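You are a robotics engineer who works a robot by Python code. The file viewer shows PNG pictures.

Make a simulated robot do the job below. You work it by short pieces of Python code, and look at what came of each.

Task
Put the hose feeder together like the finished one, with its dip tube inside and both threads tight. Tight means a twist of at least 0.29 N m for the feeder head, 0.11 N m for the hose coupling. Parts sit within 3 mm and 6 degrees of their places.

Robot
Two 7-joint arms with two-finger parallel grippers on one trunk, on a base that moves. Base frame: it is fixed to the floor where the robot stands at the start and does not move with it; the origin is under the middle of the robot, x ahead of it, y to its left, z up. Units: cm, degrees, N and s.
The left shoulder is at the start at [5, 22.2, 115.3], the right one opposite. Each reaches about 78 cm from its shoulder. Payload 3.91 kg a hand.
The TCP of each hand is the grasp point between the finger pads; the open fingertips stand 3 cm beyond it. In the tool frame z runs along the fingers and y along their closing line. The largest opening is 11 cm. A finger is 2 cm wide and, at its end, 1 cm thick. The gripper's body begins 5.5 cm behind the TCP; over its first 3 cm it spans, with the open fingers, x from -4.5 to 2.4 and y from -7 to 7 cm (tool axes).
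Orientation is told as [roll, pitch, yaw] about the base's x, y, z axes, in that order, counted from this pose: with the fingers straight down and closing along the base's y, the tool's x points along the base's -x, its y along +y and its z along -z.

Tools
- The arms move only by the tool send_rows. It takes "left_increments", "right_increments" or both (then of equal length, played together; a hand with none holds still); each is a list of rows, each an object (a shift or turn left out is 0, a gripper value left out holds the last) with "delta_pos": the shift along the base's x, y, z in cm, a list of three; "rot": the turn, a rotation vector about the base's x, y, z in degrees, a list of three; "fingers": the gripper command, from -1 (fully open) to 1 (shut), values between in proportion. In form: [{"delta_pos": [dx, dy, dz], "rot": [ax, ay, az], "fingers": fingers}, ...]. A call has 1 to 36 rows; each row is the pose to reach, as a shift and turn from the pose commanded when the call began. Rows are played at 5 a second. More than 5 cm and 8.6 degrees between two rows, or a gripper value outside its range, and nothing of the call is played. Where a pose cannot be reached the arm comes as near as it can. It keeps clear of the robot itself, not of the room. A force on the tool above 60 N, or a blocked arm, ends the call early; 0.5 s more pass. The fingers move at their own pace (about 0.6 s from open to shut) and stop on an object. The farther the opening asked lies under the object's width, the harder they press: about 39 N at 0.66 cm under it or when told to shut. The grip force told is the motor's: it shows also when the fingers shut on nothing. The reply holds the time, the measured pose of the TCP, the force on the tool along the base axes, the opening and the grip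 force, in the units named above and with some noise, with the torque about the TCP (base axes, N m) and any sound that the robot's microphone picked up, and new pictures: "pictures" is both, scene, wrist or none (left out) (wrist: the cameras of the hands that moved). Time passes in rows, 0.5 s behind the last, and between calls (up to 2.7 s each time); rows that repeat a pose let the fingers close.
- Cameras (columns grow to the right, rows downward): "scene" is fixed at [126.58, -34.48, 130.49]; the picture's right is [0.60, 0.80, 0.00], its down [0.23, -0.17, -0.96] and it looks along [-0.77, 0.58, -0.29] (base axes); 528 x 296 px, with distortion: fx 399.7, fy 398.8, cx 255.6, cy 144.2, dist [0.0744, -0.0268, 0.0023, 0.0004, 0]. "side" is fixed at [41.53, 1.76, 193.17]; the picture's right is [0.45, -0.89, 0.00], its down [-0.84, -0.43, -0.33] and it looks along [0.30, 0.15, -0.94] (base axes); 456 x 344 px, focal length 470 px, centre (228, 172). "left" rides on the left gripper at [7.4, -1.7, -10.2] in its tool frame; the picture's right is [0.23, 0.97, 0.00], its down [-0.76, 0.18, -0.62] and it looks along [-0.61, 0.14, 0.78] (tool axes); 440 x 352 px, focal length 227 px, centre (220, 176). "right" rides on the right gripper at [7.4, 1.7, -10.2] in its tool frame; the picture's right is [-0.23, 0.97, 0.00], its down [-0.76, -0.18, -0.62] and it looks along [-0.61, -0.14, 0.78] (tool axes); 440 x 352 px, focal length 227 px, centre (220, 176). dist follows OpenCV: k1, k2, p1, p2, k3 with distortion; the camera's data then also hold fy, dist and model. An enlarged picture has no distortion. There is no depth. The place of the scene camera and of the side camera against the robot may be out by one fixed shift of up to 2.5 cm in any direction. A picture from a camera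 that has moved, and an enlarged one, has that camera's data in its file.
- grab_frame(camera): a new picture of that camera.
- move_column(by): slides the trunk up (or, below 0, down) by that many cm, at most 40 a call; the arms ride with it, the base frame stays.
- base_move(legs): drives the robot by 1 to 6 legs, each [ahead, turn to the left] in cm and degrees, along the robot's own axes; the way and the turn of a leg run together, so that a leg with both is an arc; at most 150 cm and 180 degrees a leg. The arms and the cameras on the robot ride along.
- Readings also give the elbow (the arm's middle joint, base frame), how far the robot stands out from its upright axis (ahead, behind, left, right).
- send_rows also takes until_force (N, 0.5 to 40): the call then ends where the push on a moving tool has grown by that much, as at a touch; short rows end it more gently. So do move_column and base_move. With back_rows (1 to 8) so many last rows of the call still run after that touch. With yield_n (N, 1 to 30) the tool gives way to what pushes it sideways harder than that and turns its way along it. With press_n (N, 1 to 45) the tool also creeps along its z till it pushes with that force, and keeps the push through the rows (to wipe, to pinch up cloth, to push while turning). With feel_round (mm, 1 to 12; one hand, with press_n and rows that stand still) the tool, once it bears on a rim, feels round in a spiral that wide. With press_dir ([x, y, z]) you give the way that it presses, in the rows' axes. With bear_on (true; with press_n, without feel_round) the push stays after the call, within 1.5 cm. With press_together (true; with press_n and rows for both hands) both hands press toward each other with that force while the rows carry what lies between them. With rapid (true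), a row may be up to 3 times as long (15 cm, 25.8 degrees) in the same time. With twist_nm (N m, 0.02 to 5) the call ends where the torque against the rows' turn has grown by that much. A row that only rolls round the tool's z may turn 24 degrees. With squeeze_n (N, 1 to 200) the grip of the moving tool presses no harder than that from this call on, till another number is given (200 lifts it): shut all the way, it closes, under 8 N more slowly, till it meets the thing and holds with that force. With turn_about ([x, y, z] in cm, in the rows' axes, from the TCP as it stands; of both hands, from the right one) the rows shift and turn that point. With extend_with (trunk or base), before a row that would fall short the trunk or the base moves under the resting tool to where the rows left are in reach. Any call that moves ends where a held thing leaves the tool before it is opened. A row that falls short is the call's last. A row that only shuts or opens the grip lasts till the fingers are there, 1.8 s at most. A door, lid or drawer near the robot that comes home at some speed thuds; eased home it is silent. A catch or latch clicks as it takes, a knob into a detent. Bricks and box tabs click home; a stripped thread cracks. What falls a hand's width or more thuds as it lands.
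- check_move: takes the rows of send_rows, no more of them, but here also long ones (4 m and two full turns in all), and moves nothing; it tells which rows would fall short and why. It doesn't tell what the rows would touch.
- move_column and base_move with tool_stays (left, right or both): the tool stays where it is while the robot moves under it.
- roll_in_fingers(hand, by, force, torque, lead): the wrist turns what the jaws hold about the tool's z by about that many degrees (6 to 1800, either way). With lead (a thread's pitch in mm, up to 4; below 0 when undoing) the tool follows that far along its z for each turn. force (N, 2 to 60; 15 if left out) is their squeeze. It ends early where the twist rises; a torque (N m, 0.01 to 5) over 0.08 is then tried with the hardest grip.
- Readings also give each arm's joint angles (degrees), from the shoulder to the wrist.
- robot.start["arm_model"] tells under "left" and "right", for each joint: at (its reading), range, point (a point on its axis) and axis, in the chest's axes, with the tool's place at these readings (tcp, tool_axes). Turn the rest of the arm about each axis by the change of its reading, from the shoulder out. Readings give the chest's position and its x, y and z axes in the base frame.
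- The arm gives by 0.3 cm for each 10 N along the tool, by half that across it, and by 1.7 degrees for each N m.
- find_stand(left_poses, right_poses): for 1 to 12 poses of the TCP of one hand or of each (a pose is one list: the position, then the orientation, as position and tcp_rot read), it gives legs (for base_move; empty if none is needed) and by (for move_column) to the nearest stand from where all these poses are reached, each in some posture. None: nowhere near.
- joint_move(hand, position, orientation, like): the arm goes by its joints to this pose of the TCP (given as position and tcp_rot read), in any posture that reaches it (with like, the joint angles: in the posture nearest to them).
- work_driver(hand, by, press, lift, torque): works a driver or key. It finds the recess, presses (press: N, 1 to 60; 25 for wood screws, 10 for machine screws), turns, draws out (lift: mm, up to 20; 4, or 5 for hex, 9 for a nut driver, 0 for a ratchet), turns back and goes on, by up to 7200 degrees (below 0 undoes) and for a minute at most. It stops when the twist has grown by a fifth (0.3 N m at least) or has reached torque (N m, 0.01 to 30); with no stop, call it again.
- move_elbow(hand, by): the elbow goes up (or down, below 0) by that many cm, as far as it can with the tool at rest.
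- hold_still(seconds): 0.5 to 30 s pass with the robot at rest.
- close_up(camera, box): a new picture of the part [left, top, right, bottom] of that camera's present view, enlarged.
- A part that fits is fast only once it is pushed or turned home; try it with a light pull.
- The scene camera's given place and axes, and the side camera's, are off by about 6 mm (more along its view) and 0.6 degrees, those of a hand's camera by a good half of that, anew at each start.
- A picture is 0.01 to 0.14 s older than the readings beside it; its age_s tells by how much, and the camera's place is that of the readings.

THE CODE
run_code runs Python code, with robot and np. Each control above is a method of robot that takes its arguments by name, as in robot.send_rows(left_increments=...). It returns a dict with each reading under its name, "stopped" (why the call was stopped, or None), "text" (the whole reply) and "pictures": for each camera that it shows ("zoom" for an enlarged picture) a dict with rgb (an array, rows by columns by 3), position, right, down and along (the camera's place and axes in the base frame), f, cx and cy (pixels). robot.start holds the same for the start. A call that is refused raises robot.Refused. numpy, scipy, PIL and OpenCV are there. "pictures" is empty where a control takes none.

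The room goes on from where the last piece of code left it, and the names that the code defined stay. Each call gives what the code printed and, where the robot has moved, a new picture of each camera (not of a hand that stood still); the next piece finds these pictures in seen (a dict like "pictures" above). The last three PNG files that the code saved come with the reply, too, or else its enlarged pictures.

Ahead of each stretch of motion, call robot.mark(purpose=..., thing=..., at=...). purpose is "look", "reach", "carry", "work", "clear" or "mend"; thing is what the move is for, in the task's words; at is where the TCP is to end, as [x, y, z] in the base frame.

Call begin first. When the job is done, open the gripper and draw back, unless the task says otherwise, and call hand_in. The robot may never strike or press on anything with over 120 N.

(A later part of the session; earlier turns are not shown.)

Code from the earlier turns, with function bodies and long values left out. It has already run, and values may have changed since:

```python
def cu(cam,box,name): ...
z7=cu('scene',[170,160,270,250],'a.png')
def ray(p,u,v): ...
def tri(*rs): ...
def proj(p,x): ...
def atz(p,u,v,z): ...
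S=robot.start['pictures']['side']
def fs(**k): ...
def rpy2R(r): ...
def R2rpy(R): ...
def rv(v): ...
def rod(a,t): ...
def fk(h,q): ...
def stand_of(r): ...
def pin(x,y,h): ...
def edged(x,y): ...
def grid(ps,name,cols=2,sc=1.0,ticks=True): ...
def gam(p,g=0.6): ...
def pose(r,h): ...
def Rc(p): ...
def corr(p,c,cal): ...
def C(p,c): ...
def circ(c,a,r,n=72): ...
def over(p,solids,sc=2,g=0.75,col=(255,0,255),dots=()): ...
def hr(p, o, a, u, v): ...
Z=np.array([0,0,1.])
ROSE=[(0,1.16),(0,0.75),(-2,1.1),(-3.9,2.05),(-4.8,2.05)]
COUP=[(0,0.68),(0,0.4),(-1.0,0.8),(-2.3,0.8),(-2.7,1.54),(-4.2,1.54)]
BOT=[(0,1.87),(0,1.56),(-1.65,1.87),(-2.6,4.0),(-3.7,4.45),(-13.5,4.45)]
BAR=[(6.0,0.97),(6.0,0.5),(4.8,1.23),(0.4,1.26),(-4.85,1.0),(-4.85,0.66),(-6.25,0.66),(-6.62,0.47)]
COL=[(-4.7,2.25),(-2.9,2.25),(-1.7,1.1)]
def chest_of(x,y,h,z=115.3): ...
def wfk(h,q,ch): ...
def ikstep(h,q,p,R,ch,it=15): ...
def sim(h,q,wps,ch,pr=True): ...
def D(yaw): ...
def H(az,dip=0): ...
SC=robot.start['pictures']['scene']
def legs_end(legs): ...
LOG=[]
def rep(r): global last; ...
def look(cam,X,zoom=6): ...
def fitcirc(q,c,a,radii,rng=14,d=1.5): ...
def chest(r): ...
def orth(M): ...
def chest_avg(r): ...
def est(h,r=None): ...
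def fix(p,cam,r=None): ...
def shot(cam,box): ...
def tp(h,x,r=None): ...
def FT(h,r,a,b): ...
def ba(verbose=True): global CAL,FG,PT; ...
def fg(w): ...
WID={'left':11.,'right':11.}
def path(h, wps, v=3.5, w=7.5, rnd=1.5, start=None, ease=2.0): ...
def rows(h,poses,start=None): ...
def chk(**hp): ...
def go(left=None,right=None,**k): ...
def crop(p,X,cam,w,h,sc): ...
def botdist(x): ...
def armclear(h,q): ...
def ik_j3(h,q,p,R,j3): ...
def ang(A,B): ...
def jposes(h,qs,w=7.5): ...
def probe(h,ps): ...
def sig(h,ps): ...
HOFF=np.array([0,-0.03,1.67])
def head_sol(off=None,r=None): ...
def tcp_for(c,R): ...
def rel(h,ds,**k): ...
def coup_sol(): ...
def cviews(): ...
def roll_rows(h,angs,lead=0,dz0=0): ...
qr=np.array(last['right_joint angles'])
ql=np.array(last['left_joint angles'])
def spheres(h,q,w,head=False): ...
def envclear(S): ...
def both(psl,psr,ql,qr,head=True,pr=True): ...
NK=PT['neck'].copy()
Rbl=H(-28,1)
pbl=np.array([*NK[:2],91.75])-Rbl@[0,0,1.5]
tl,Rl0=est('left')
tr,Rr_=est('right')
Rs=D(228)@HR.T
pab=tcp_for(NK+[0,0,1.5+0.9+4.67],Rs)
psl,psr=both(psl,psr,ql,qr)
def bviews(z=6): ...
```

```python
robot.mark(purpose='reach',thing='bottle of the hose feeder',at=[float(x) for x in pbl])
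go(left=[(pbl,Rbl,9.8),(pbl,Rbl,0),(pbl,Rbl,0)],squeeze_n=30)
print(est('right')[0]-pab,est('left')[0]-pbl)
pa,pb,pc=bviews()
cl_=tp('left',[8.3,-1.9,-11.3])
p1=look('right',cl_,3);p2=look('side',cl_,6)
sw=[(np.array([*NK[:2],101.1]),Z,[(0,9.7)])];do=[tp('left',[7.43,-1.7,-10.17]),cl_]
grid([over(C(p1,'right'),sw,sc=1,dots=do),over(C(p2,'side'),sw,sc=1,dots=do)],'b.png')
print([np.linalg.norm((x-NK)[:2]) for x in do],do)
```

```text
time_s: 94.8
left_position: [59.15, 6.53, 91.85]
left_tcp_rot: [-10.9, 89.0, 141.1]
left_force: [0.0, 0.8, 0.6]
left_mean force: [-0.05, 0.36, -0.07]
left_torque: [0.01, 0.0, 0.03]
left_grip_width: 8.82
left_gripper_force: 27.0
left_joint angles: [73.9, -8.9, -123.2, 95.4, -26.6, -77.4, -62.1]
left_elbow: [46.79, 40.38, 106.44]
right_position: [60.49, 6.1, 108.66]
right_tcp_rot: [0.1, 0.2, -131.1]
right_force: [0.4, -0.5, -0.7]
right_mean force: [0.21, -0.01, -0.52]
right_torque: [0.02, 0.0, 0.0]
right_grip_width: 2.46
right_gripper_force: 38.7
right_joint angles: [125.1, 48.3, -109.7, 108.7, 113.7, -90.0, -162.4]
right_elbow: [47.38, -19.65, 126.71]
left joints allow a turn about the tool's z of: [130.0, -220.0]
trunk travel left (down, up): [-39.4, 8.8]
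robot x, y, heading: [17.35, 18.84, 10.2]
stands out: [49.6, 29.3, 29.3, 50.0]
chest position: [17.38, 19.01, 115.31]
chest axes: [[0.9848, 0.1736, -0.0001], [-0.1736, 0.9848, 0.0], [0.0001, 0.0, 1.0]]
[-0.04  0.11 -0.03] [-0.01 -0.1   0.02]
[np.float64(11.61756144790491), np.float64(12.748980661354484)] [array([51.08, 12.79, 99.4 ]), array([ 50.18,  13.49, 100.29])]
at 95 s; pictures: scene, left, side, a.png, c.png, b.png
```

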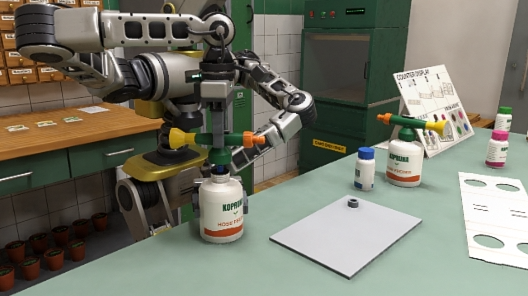

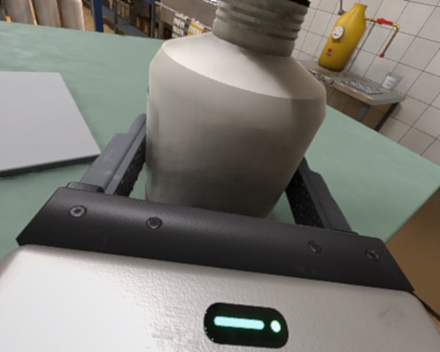

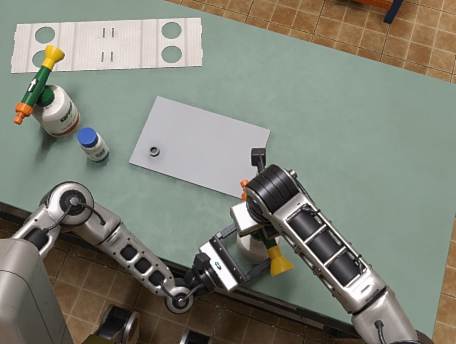

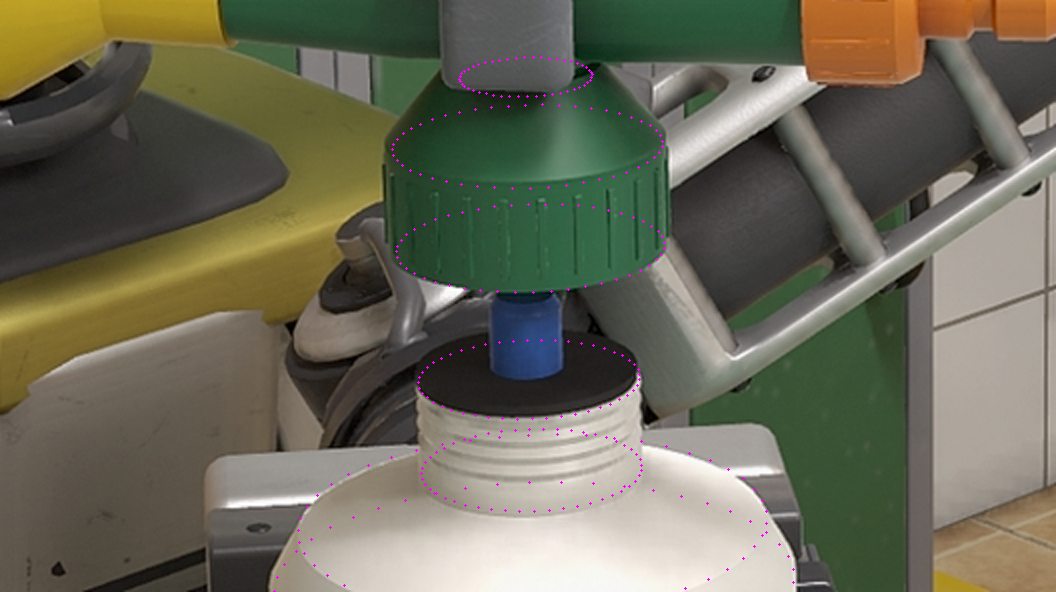

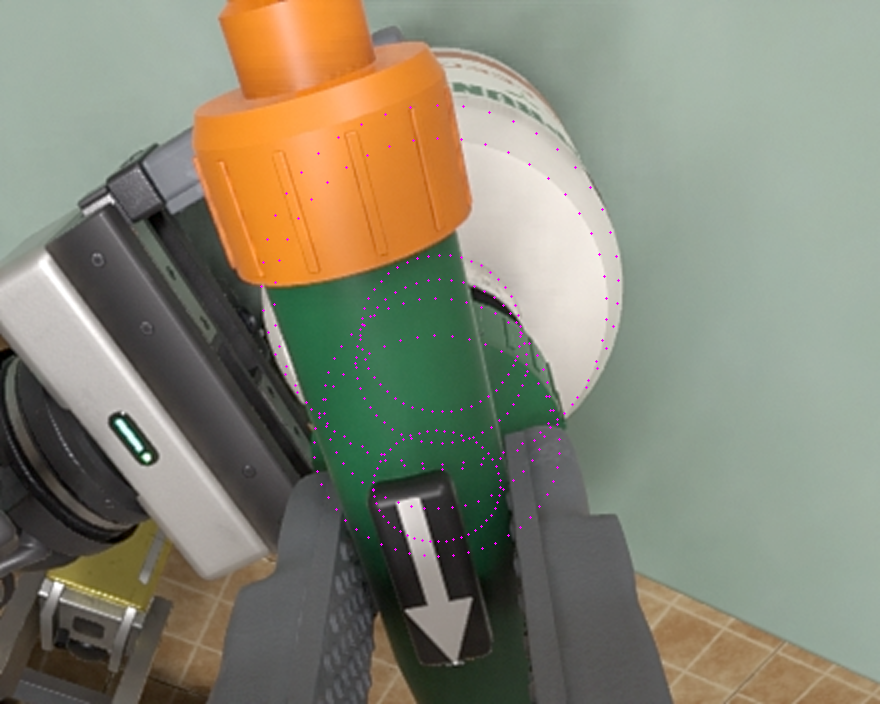

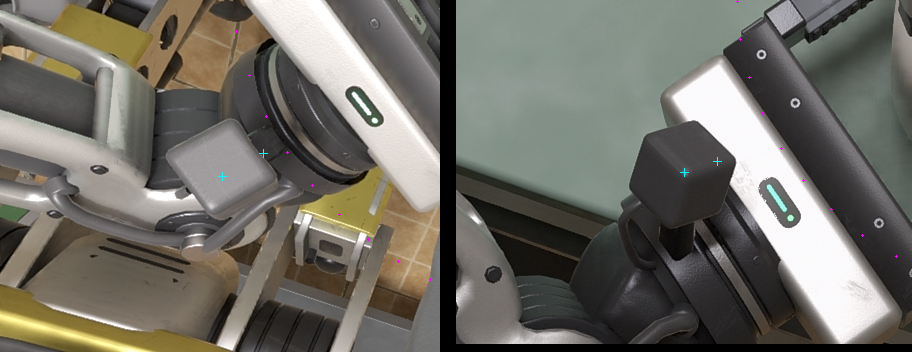

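```python
t,R=est('right');cb=t+R@(HOFF+[0,0,4.67]);d=NK-cb;print(d,R[:,2])
robot.mark(purpose='carry',thing='feeder head',at=[float(NK[0]),float(NK[1]),105.4])
zs=list(np.arange(0.3,2.0,0.4))+list(np.arange(2.1,3.9,0.12))
rel('right',[[d[0],d[1],-z] for z in zs],until_force=3)
print('barrel axis above neck',head_sol()[0][0]-NK)
pa,pb,pc=bviews()
```

```text
[ 0.02 -0.11 -2.37] [ 0. -0. -1.]
time_s: 98.8
left_position: [59.12, 6.49, 91.86]
left_tcp_rot: [-16.9, 89.0, 135.2]
left_force: [-0.2, 0.7, 0.0]
left_torque: [0.04, -0.02, -0.04]
left_grip_width: 8.81
left_gripper_force: 26.9
left_joint angles: [73.9, -9.0, -123.3, 95.4, -26.7, -77.4, -62.2]
left_elbow: [46.79, 40.38, 106.44]
right_position: [60.48, 5.84, 105.64]
right_tcp_rot: [0.0, 0.1, -131.1]
right_force: [0.5, -0.1, 0.2]
right_torque: [-0.01, -0.01, -0.01]
right_grip_width: 2.46
right_gripper_force: 38.4
right_joint angles: [121.5, 49.5, -110.7, 111.0, 110.0, -86.7, -161.5]
right_elbow: [48.05, -19.89, 125.54]
right joints allow a turn about the tool's z of: [340.0, -10.0]
trunk travel left (down, up): [-39.5, 8.8]
robot x, y, heading: [17.35, 18.84, 10.2]
stands out: [49.6, 29.3, 29.3, 50.5]
chest position: [17.38, 19.02, 115.3]
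chest axes: [[0.9848, 0.1736, 0.0], [-0.1736, 0.9848, 0.0], [0.0, 0.0, 1.0]]
stopped in row 17 (right hand): the force on the tool changed by as much as was asked; the commanded pose now lies on the row's line, as far along as the tool got
barrel axis above neck [-0.01 -0.09  4.03]
at 99 s; pictures: scene, right, left, side, a.png, b.png, c.png
```

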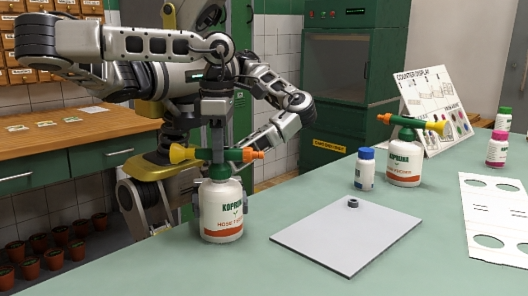

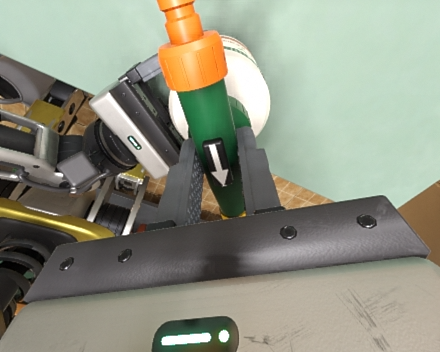

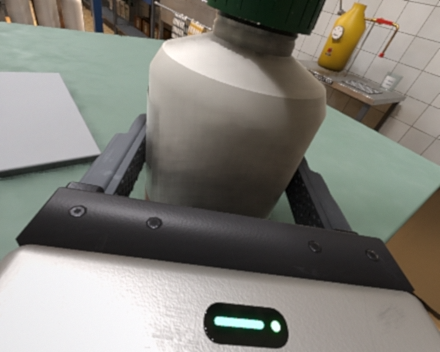

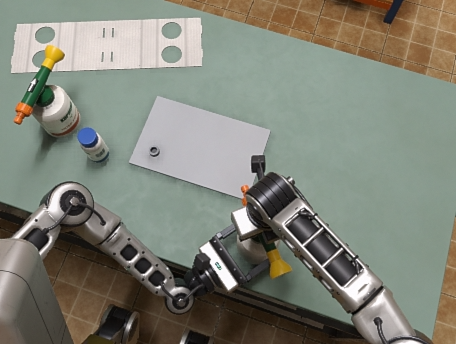

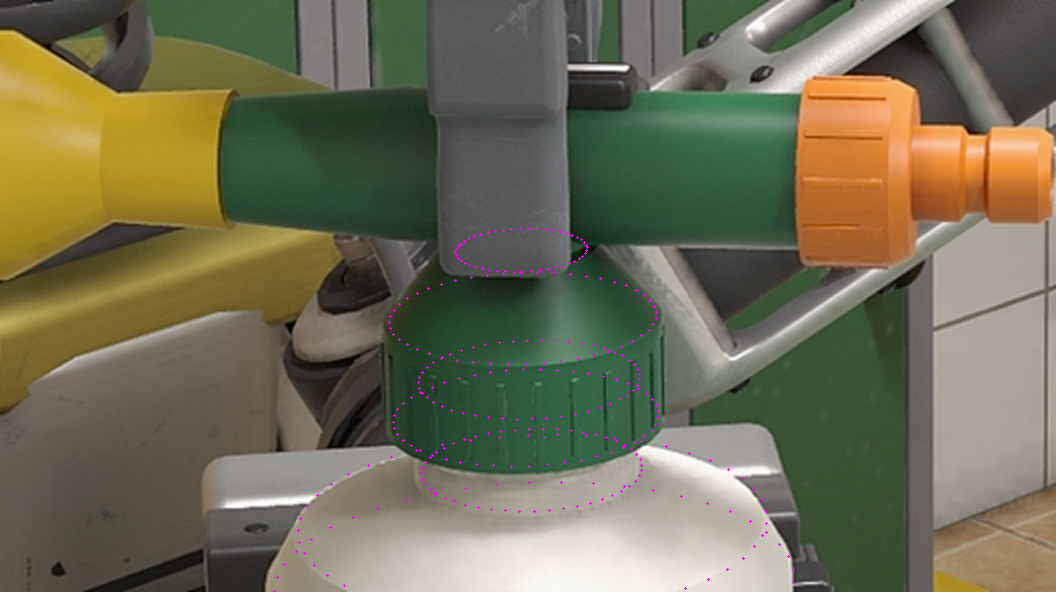

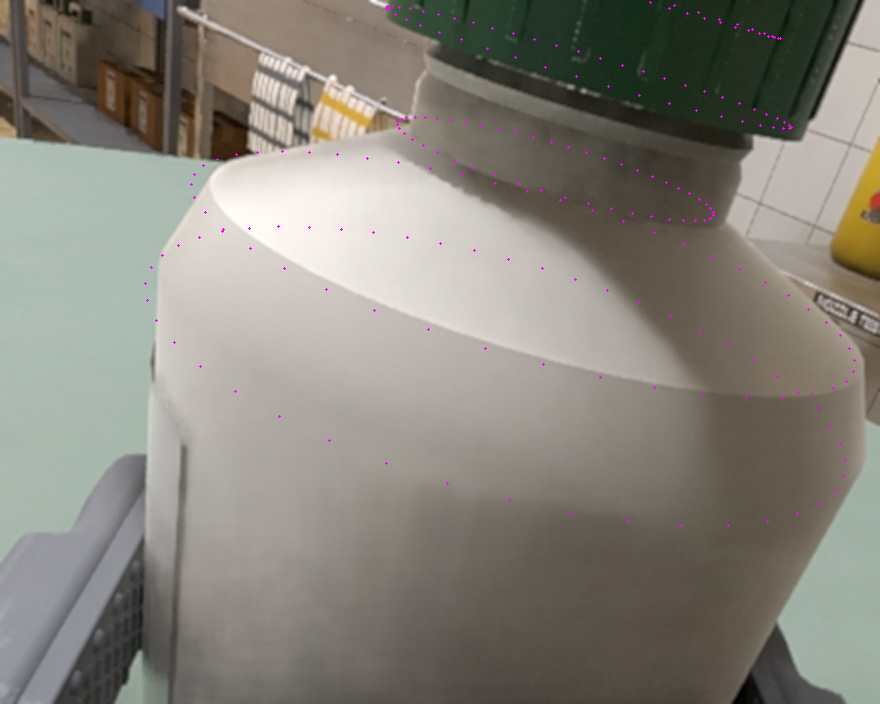

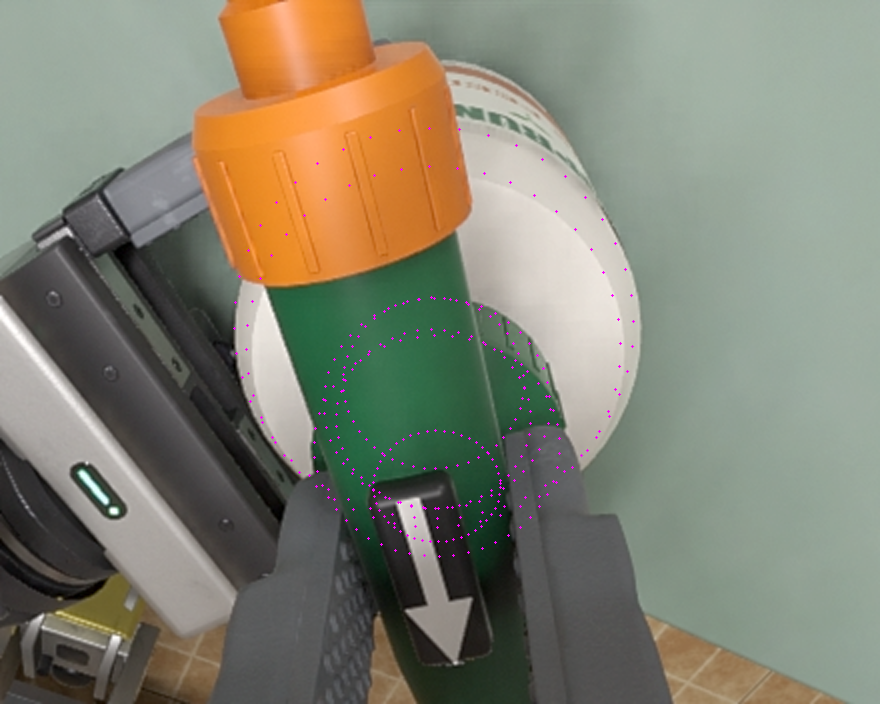

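```python
z_start=est('right')[0][2];TURN=0
robot.mark(purpose='work',thing='feeder head',at=[float(NK[0]),float(NK[1]),104.8])
angs=np.cumsum([0.01,0.01,8,14]+[20]*14+[14,8,3]);print(angs[-1])
rep(robot.send_rows(right_increments=roll_rows('right',angs),press_n=5,twist_nm=0.22))
print('sunk',z_start-est('right')[0][2],head_sol()[0][0]-NK)
def bv2():
    pa=look('scene',NK+[0,0,1.5],4);pb=shot('left',[150,0,350,160])
    grid([over(C(pa,'scene'),[])],'a.png',cols=1);grid([over(C(pb,'left'),[],sc=1)],'b.png',cols=1);return pa,pb
pa,pb=bv2()
```

```text
327.02
time_s: 103.4
left_position: [59.13, 6.48, 91.86]
left_tcp_rot: [-12.2, 88.9, 139.8]
left_force: [0.5, -0.1, 1.0]
left_torque: [0.0, 0.07, -0.02]
left_grip_width: 8.81
left_gripper_force: 26.6
left_joint angles: [74.0, -8.9, -123.2, 95.4, -26.6, -77.3, -62.1]
left_elbow: [46.79, 40.38, 106.44]
right_position: [60.57, 5.84, 105.17]
right_tcp_rot: [0.0, 0.1, -98.5]
right_force: [-0.4, 0.7, 2.4]
right_torque: [-0.09, -0.02, 0.07]
right_grip_width: 2.46
right_gripper_force: 39.0
right_joint angles: [133.2, 45.0, -126.5, 111.2, 116.5, -77.6, 162.0]
right_elbow: [46.4, -18.79, 129.46]
right joints allow a turn about the tool's z of: [20.0, -340.0]
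trunk travel left (down, up): [-39.5, 8.8]
robot x, y, heading: [17.35, 18.84, 10.2]
stands out: [46.5, 29.3, 29.3, 49.3]
chest position: [17.37, 19.02, 115.3]
chest axes: [[0.9848, 0.1736, 0.0001], [-0.1736, 0.9848, -0.0001], [-0.0001, 0.0001, 1.0]]
sunk 0.39957183917667294 [-0.   -0.12  3.63]
at 103 s; pictures: scene, right, left, side, a.png, b.png
```

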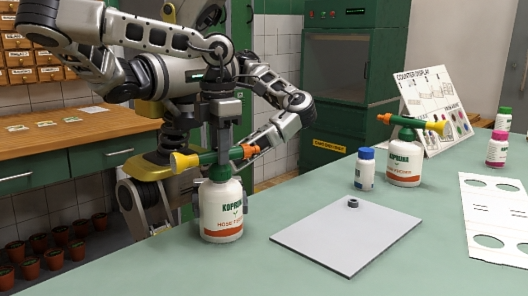

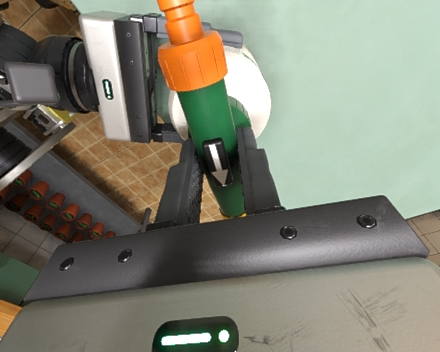

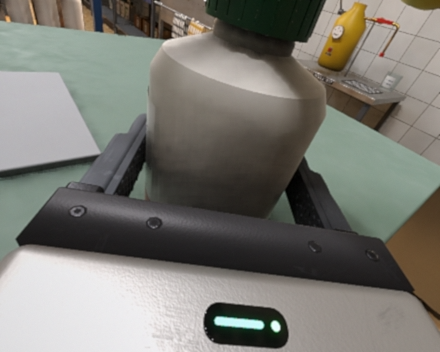

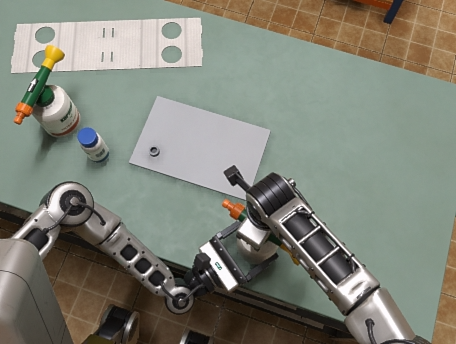

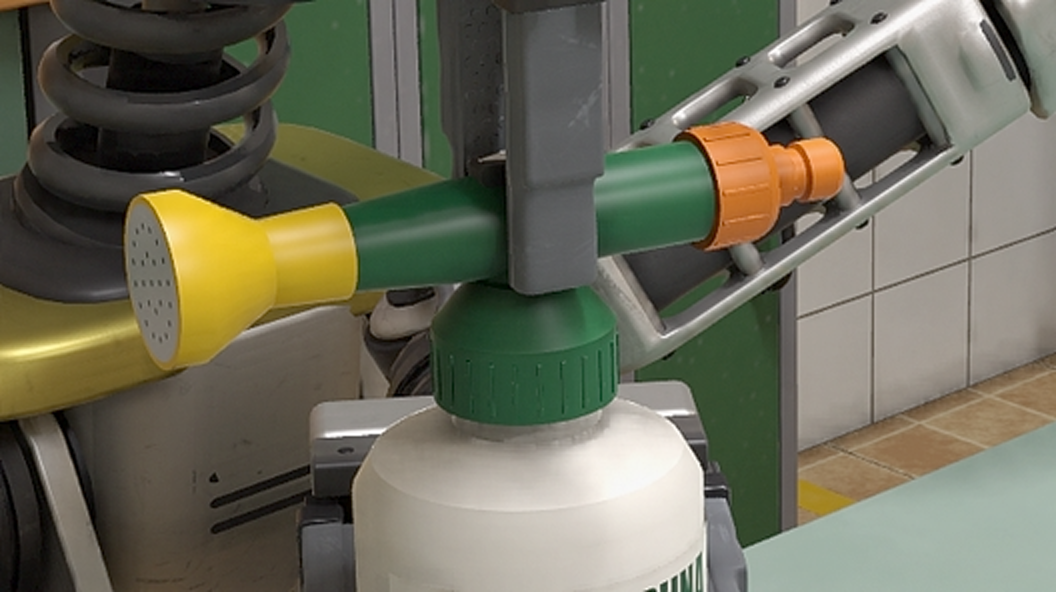

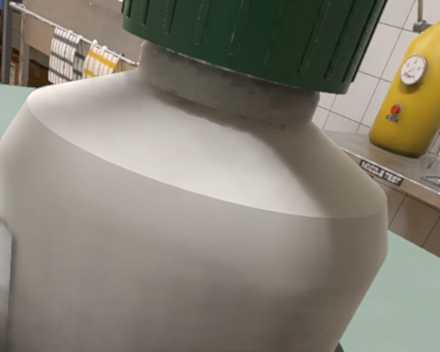

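```python
TURN=327
def regrip(back=180,dxy=(0,0),dz=0.0):
    a=np.array([0,0,-1.])
    prof=[(0,0),(0,0.9),(6,2.2),(14,3.1),(30,3.3)]
    n=int(np.ceil((back-60)/23.5));prof+=[(30+(back-60)*i/n,3.3) for i in range(1,n)]
    prof+=[(back-30,3.3),(back-14,3.1),(back-6,2.2),(back-1,1.0),(back,0.2),(back,0)]
    prof[3]=(14,3.3);prof[-5]=(back-14,3.3)
    R_=[{'delta_pos':[dxy[0]*t/back,dxy[1]*t/back,z+dz*t/back],'rot':[0,0,float(t)],'fingers':fg(5.5)} for t,z in prof]
    R_.append(dict(R_[-1],fingers=1.0))
    return rep(robot.send_rows(right_increments=R_))
t,R=est('right');AX=np.array([60.5,5.87]);print(t)
regrip(180,dxy=[float(x) for x in AX-t[:2]],dz=0.05)
print(est('right')[0]);pa,pb=bv2()
```

```text
[ 60.52   5.86 105.21]
time_s: 107.7
left_position: [59.15, 6.49, 91.85]
left_tcp_rot: [-8.2, 89.1, 143.7]
left_force: [0.1, 0.5, 0.2]
left_torque: [-0.07, -0.01, -0.06]
left_grip_width: 8.81
left_gripper_force: 26.6
left_joint angles: [73.9, -8.9, -123.2, 95.3, -26.7, -77.4, -62.0]
left_elbow: [46.79, 40.38, 106.44]
right_position: [60.5, 5.77, 105.2]
right_tcp_rot: [0.0, -0.1, 81.7]
right_force: [-0.3, -0.9, 0.1]
right_torque: [0.03, 0.0, 0.01]
right_grip_width: 2.46
right_gripper_force: 39.6
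right_joint angles: [116.8, 50.6, -105.6, 111.2, 107.6, -89.1, -13.6]
right_elbow: [48.47, -20.22, 124.1]
right joints allow a turn about the tool's z of: [200.0, -160.0]
trunk travel left (down, up): [-39.5, 8.8]
robot x, y, heading: [17.35, 18.84, 10.2]
stands out: [46.3, 29.3, 29.3, 50.7]
chest position: [17.28, 19.04, 115.26]
chest axes: [[0.9848, 0.1736, 0.0], [-0.1736, 0.9848, 0.0], [0.0, 0.0, 1.0]]
[ 60.53   5.81 105.18]
at 108 s; pictures: scene, right, left, side, a.png, b.png
```

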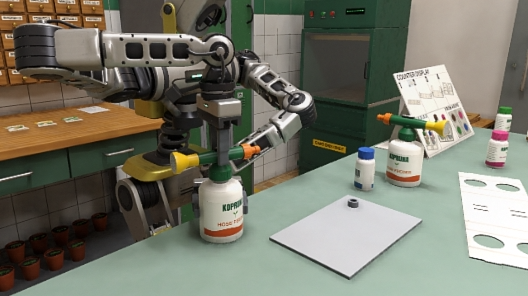

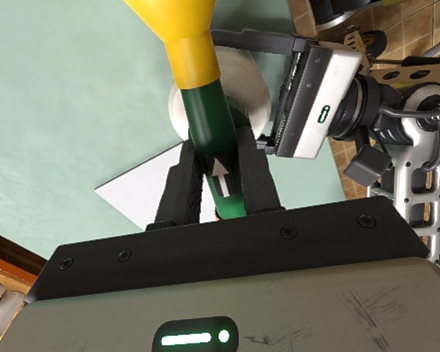

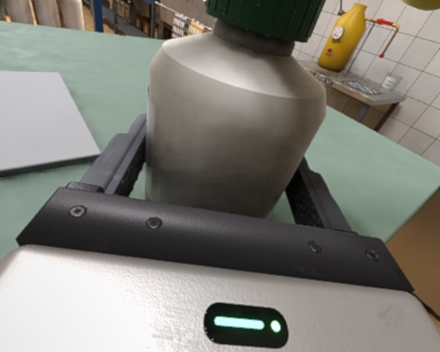

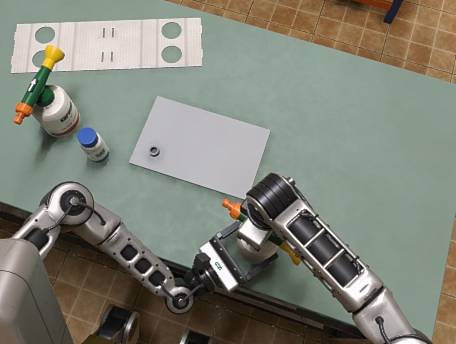

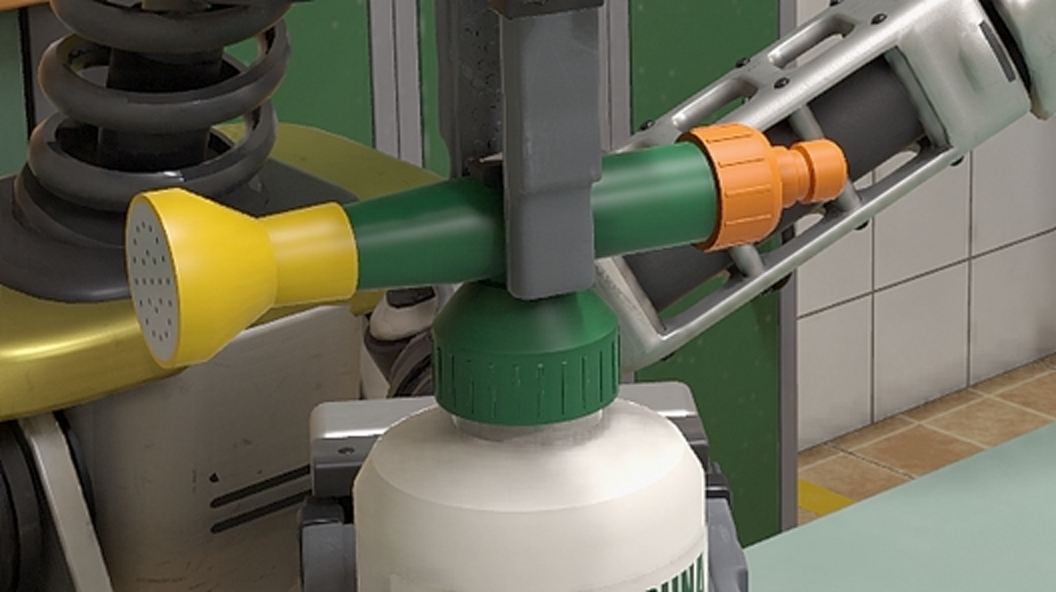

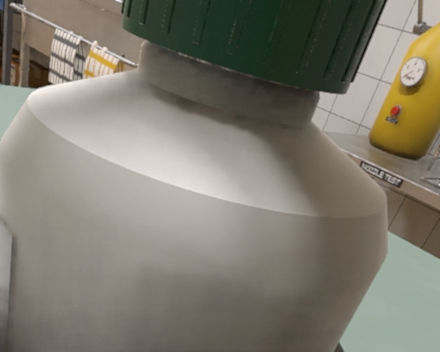

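```python
angs=np.cumsum([6,12]+[15]*8+[12,10,9,7,4]);print(angs[-1])
y0=last['right_tcp_rot'][2]
rep(robot.send_rows(right_increments=roll_rows('right',angs,lead=0.4),twist_nm=0.16))
TURN+=(y0-last['right_tcp_rot'][2])%360
print('turn',TURN,'sunk',z_start-est('right')[0][2]);pa,pb=bv2()
```

```text
180
time_s: 111.2
left_position: [59.16, 6.64, 91.94]
left_tcp_rot: [-15.2, 89.1, 136.9]
left_force: [-0.9, -0.2, 0.3]
left_torque: [0.04, -0.14, -0.01]
left_grip_width: 8.81
left_gripper_force: 27.1
left_joint angles: [73.8, -9.0, -123.4, 95.1, -26.9, -77.4, -62.0]
left_elbow: [46.79, 40.38, 106.44]
right_position: [60.4, 5.9, 105.01]
right_tcp_rot: [0.0, 0.0, -98.3]
right_force: [0.8, 1.7, 2.8]
right_torque: [0.01, -0.02, 0.06]
right_grip_width: 2.46
right_gripper_force: 39.0
right_joint angles: [130.1, 46.4, -122.9, 111.4, 114.3, -79.4, 163.1]
right_elbow: [46.66, -19.23, 128.3]
right joints allow a turn about the tool's z of: [20.0, -340.0]
trunk travel left (down, up): [-39.5, 8.8]
robot x, y, heading: [17.35, 18.84, 10.2]
stands out: [46.5, 29.3, 29.3, 49.8]
chest position: [17.43, 18.93, 115.32]
chest axes: [[0.9848, 0.1736, 0.0], [-0.1736, 0.9848, -0.0001], [0.0, 0.0001, 1.0]]
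turn 507.0 sunk 0.6307597551073627
at 111 s; pictures: scene, right, left, side, a.png, b.png
```

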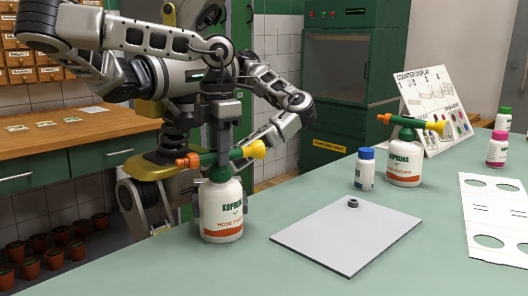

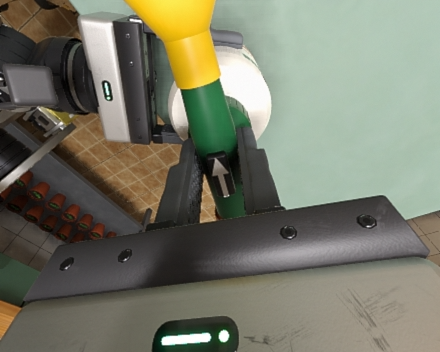

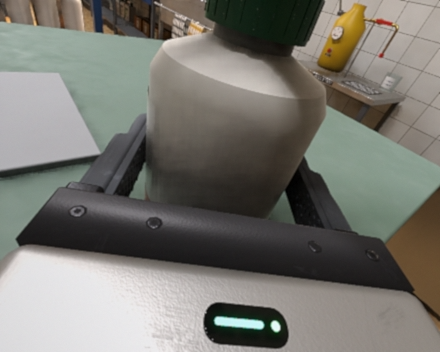

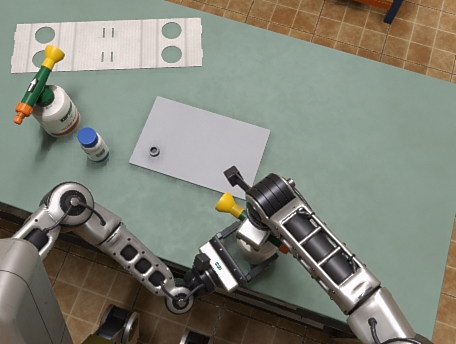

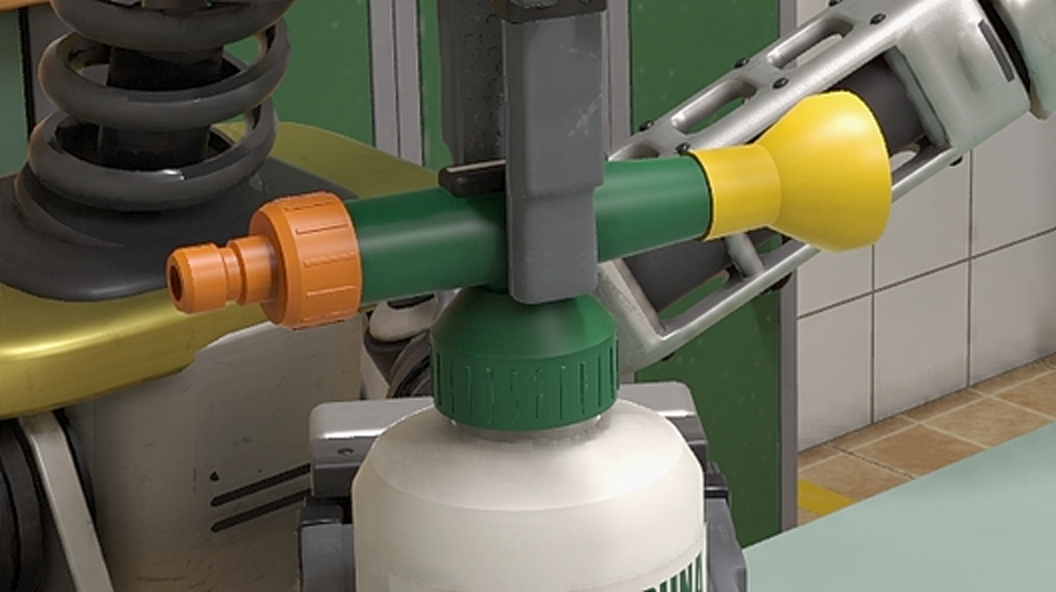

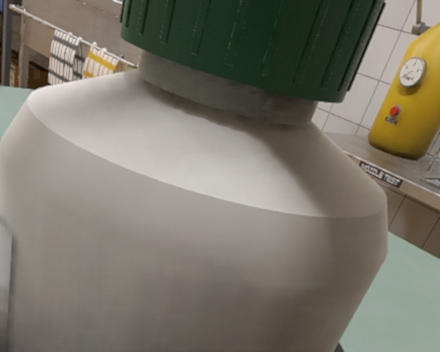

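```python
def short(r):
    global last
    last=r;LOG.append(r);print({k:r.get(k) for k in('time_s','right_position','right_tcp_rot','right_force','right_torque','right_grip_width','left_force','left_torque','stopped','heard')},r['right_joint angles'][6]);return r
rep_full=rep;rep=short
regrip(180,dxy=[0.03,0.05],dz=0.08)
if 2.3<last['right_grip_width']<2.6 and not last['stopped']:
    angs=np.cumsum([6]+[10]*17+[4]);print(angs[-1])
    y0=last['right_tcp_rot'][2]
    rep(robot.send_rows(right_increments=roll_rows('right',angs,lead=0.32),twist_nm=0.17))
    TURN+=(y0-last['right_tcp_rot'][2])%360
print('turn',TURN,'z',est('right')[0]);pa,pb=bv2()
```

```text
{'time_s': 115.3, 'right_position': [60.44, 5.88, 104.98], 'right_tcp_rot': [-0.1, 0.1, 81.9], 'right_force': [0.0, 0.3, -0.2], 'right_torque': [-0.01, 0.02, -0.06], 'right_grip_width': 2.46, 'left_force': [-0.6, -0.4, 0.4], 'left_torque': [-0.05, -0.06, 0.0], 'stopped': None, 'heard': None} -13.1
180
{'time_s': 119.5, 'right_position': [60.48, 5.81, 104.8], 'right_tcp_rot': [-0.1, 0.0, -98.4], 'right_force': [-0.5, 0.4, -0.5], 'right_torque': [0.06, 0.12, 0.03], 'right_grip_width': 2.46, 'left_force': [-0.1, -0.6, -0.1], 'left_torque': [-0.04, -0.02, -0.03], 'stopped': None, 'heard': None} 164.0
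turn 687.3 z [ 60.5    5.85 104.82]
at 119 s; pictures: scene, left, side, a.png, b.png
```

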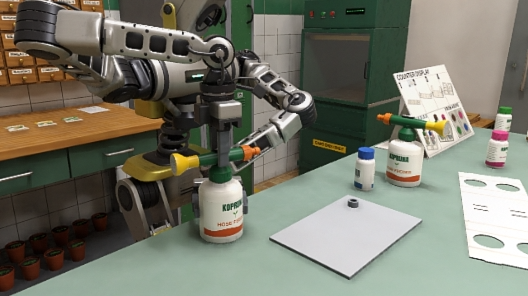

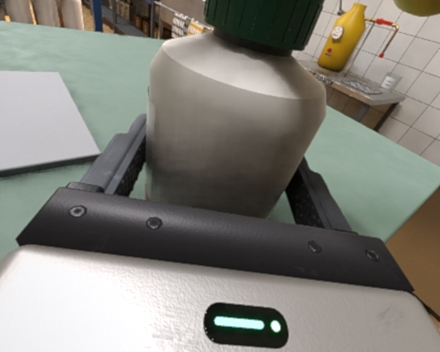

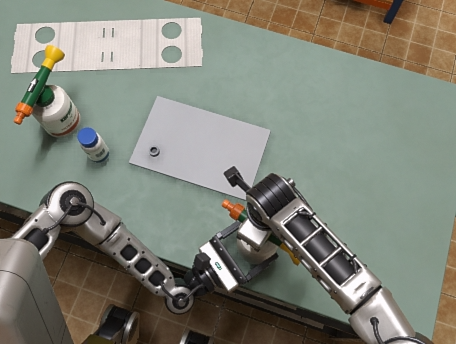

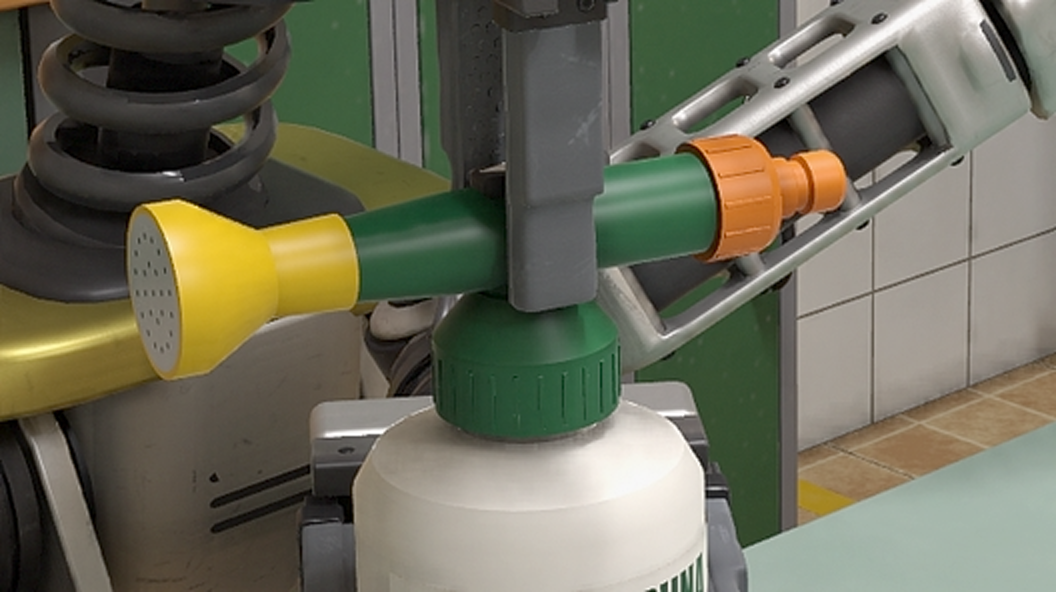

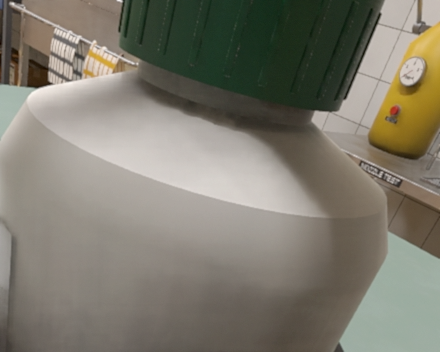

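```python
regrip(180,dxy=[0.0,0.02],dz=0.05)
rep=rep_full
if 2.3<last['right_grip_width']<2.6 and not last['stopped']:
    angs=np.cumsum([5]*36);print(angs[-1])
    y0=last['right_tcp_rot'][2]
    rep(robot.send_rows(right_increments=roll_rows('right',angs,lead=0.32),twist_nm=0.3))
    TURN+=(y0-last['right_tcp_rot'][2])%360
print('turn',TURN,'z',est('right')[0]);pa,pb=bv2()
```

```text
{'time_s': 123.9, 'right_position': [60.51, 5.93, 104.91], 'right_tcp_rot': [0.3, -0.2, 81.8], 'right_force': [0.5, -0.1, 0.5], 'right_torque': [-0.03, -0.01, -0.03], 'right_grip_width': 2.46, 'left_force': [0.7, 0.9, 0.0], 'left_torque': [-0.04, 0.0, 0.01], 'stopped': None, 'heard': None} -12.9
180
time_s: 126.3
left_position: [59.15, 6.66, 91.94]
left_tcp_rot: [-8.6, 89.0, 143.8]
left_force: [0.9, -1.1, 0.1]
left_torque: [0.08, -0.02, 0.44]
left_grip_width: 8.81
left_gripper_force: 26.7
left_joint angles: [73.7, -9.1, -123.2, 95.2, -26.5, -77.7, -62.2]
left_elbow: [46.88, 40.11, 106.21]
right_position: [60.48, 5.96, 104.88]
right_tcp_rot: [0.2, 0.1, 39.6]
right_force: [-0.6, -0.6, -0.3]
right_torque: [0.01, -0.02, -0.43]
right_grip_width: 2.46
right_gripper_force: 38.5
right_joint angles: [115.0, 50.8, -104.0, 111.3, 106.8, -89.6, 29.0]
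right_elbow: [48.51, -20.24, 123.28]
right joints allow a turn about the tool's z of: [150.0, -200.0]
trunk travel left (down, up): [-39.5, 8.7]
robot x, y, heading: [17.35, 18.84, 10.2]
stands out: [45.1, 29.3, 29.3, 50.7]
chest position: [17.39, 19.02, 115.33]
chest axes: [[0.9848, 0.1736, 0.0], [-0.1736, 0.9848, 0.0], [0.0, 0.0, 1.0]]
stopped in row 10 (right hand): the torque grew by the amount asked; the commanded pose is now the measured one
turn 729.5 z [ 60.51   5.92 104.86]
at 126 s; pictures: scene, right, side, a.png, b.png
```

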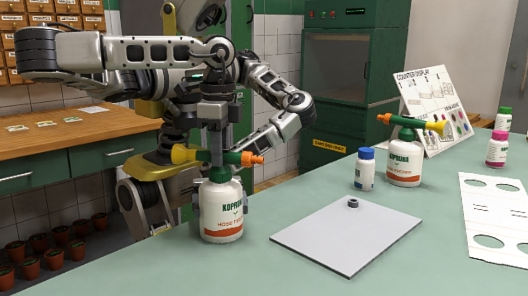

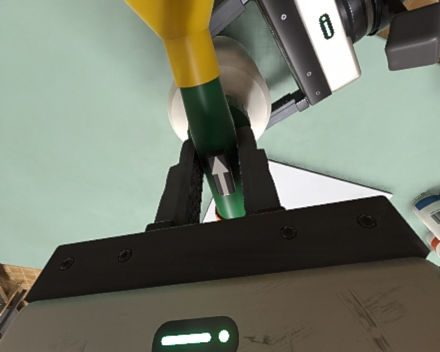

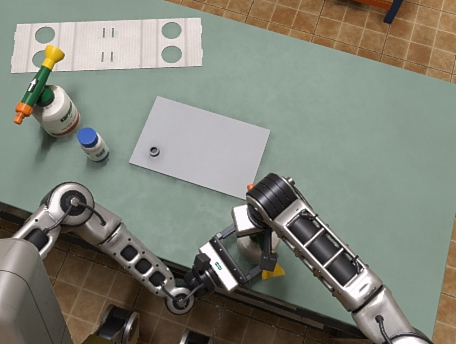

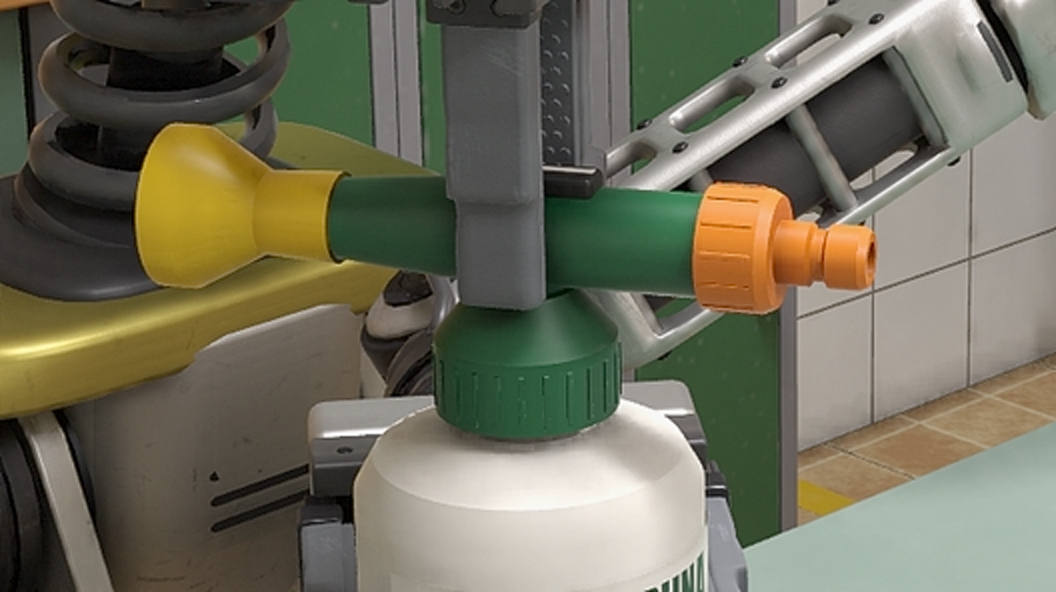

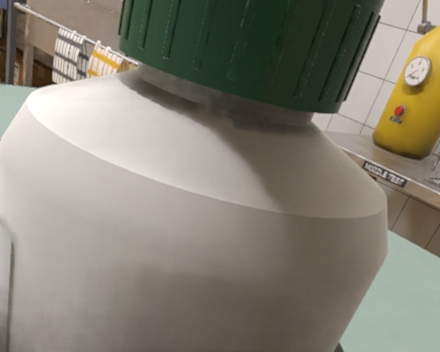

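```python
rep(robot.send_rows(right_increments=roll_rows('right',[1,2,2.7,3.2,3.6,4.0])))
```

```text
time_s: 127.9
left_position: [59.17, 6.65, 91.74]
left_tcp_rot: [-3.5, 89.0, 146.8]
left_force: [0.1, 1.5, -0.2]
left_torque: [0.01, -0.03, -0.55]
left_grip_width: 8.81
left_gripper_force: 26.9
left_joint angles: [74.3, -8.3, -123.7, 95.7, -27.5, -76.0, -61.2]
left_elbow: [46.79, 40.86, 106.66]
right_position: [60.57, 5.87, 104.76]
right_tcp_rot: [0.3, 0.1, 37.3]
right_force: [0.0, -0.6, 0.3]
right_torque: [-0.05, 0.01, 0.58]
right_grip_width: 2.46
right_gripper_force: 39.3
right_joint angles: [115.0, 50.8, -104.0, 111.5, 106.8, -89.7, 31.4]
right_elbow: [48.51, -20.24, 123.28]
right joints allow a turn about the tool's z of: [140.0, -200.0]
trunk travel left (down, up): [-39.5, 8.7]
robot x, y, heading: [17.35, 18.84, 10.2]
stands out: [44.9, 29.3, 29.3, 50.6]
chest position: [17.39, 19.03, 115.33]
chest axes: [[0.9848, 0.1736, 0.0], [-0.1736, 0.9848, -0.0001], [0.0, 0.0001, 1.0]]
at 128 s; pictures: scene, left, side
```

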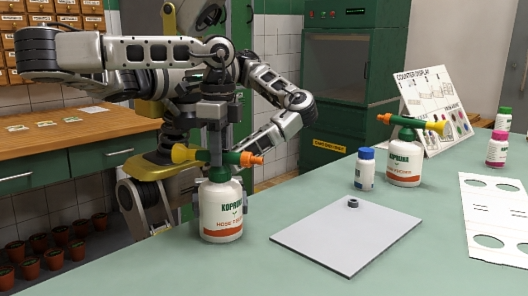

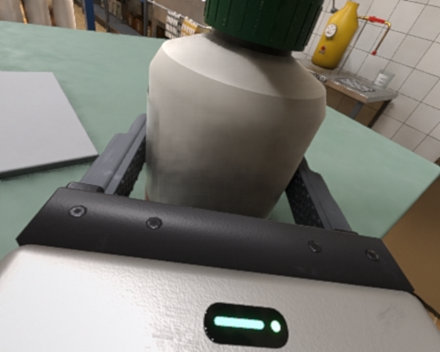

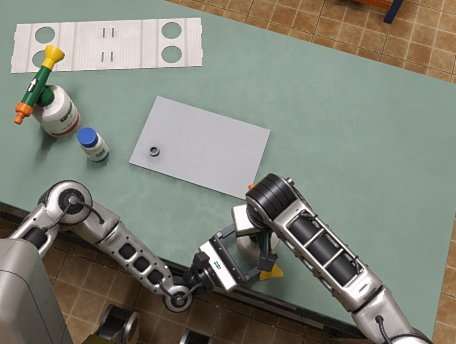

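```python
ch=chest_avg(last)
tr,Rr_=est('right');tl,Rl0=est('left')
WID['right']=6;WID['left']=11
pr_end=np.array([57,-3,118.])
psr=[(tr,Rr_,6)]+path('right',[(tr+[0,0,6.5],Rr_,7),(pr_end,Rr_,9)],v=3,rnd=1.0)
psl=[(tl,Rl0,0),(tl,Rl0,11),(tl,Rl0,11),(tl,Rl0,11),(tl,Rl0,11)]+path('left',[(tl-Rl0@[0,0,7]+[0,0,1],Rl0,11),(np.array([51,16,97.]),rv([0,0,-5])@Rl0,11)],v=2.5,rnd=1.0)
psl,psr=both(psl,psr,np.array(last['left_joint angles']),np.array(last['right_joint angles']),head=False,pr=False)
if chk(left=psl,right=psr):
    robot.mark(purpose='clear',thing='hose feeder',at=[float(x) for x in pr_end])
    go(left=psl,right=psr)
    cn=np.array([60.52,5.9,NK[2]+3.24]);an=np.array([np.cos(np.radians(37.8)),np.sin(np.radians(37.8)),0])
    so=[(cn,an,BAR[2:5]),(cn,Z,COL),(cn+an*(4.83+4.13),an,COUP[:-1]+[(-4.13,1.54)]),(cn-an*4.85,an,ROSE),(np.array([*cn[:2],NK[2]]),Z,BOT[2:])]
    pa=look('scene',cn-[0,0,1.5],4.3);pb=look('side',cn,4)
    grid([over(C(pa,'scene'),so)],'a.png',cols=1);grid([over(C(pb,'side'),so[:4])],'b.png',cols=1)
    s1=robot.grab_frame(camera='side')['pictures']['side'];s2=robot.grab_frame(camera='scene')['pictures']['scene']
    grid([S['rgb'],s1['rgb'],SC['rgb'],s2['rgb']],'c.png')
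```

```text
{'left': 13, 'right': 13} every row is in reach
time_s: 131.1
left_position: [50.75, 15.92, 96.99]
left_tcp_rot: [-7.4, 89.0, 138.9]
left_force: [1.2, -0.8, 0.7]
left_torque: [-0.03, 0.01, -0.02]
left_grip_width: 11.0
left_gripper_force: 0.0
left_joint angles: [83.0, 7.7, -128.8, 129.0, -32.9, -87.5, -65.5]
left_elbow: [46.54, 49.48, 110.36]
right_position: [57.13, -2.97, 118.08]
right_tcp_rot: [0.3, -0.1, 36.3]
right_force: [0.3, 1.0, -0.9]
right_torque: [0.0, -0.01, 0.03]
right_grip_width: 8.88
right_gripper_force: 0.2
right_joint angles: [130.2, 62.4, -95.6, 107.6, 118.3, -112.1, 23.8]
right_elbow: [42.38, -24.93, 125.4]
left joints allow a turn about the tool's z of: [140.0, -280.0]
right joints allow a turn about the tool's z of: [150.0, -190.0]
trunk travel left (down, up): [-39.5, 8.7]
robot x, y, heading: [17.35, 18.84, 10.2]
stands out: [41.2, 29.3, 32.0, 54.1]
chest position: [17.39, 19.02, 115.29]
chest axes: [[0.9848, 0.1736, 0.0], [-0.1736, 0.9848, 0.0], [0.0, 0.0, 1.0]]
at 131 s; pictures: scene, right, left, side, a.png, b.png, c.png
```

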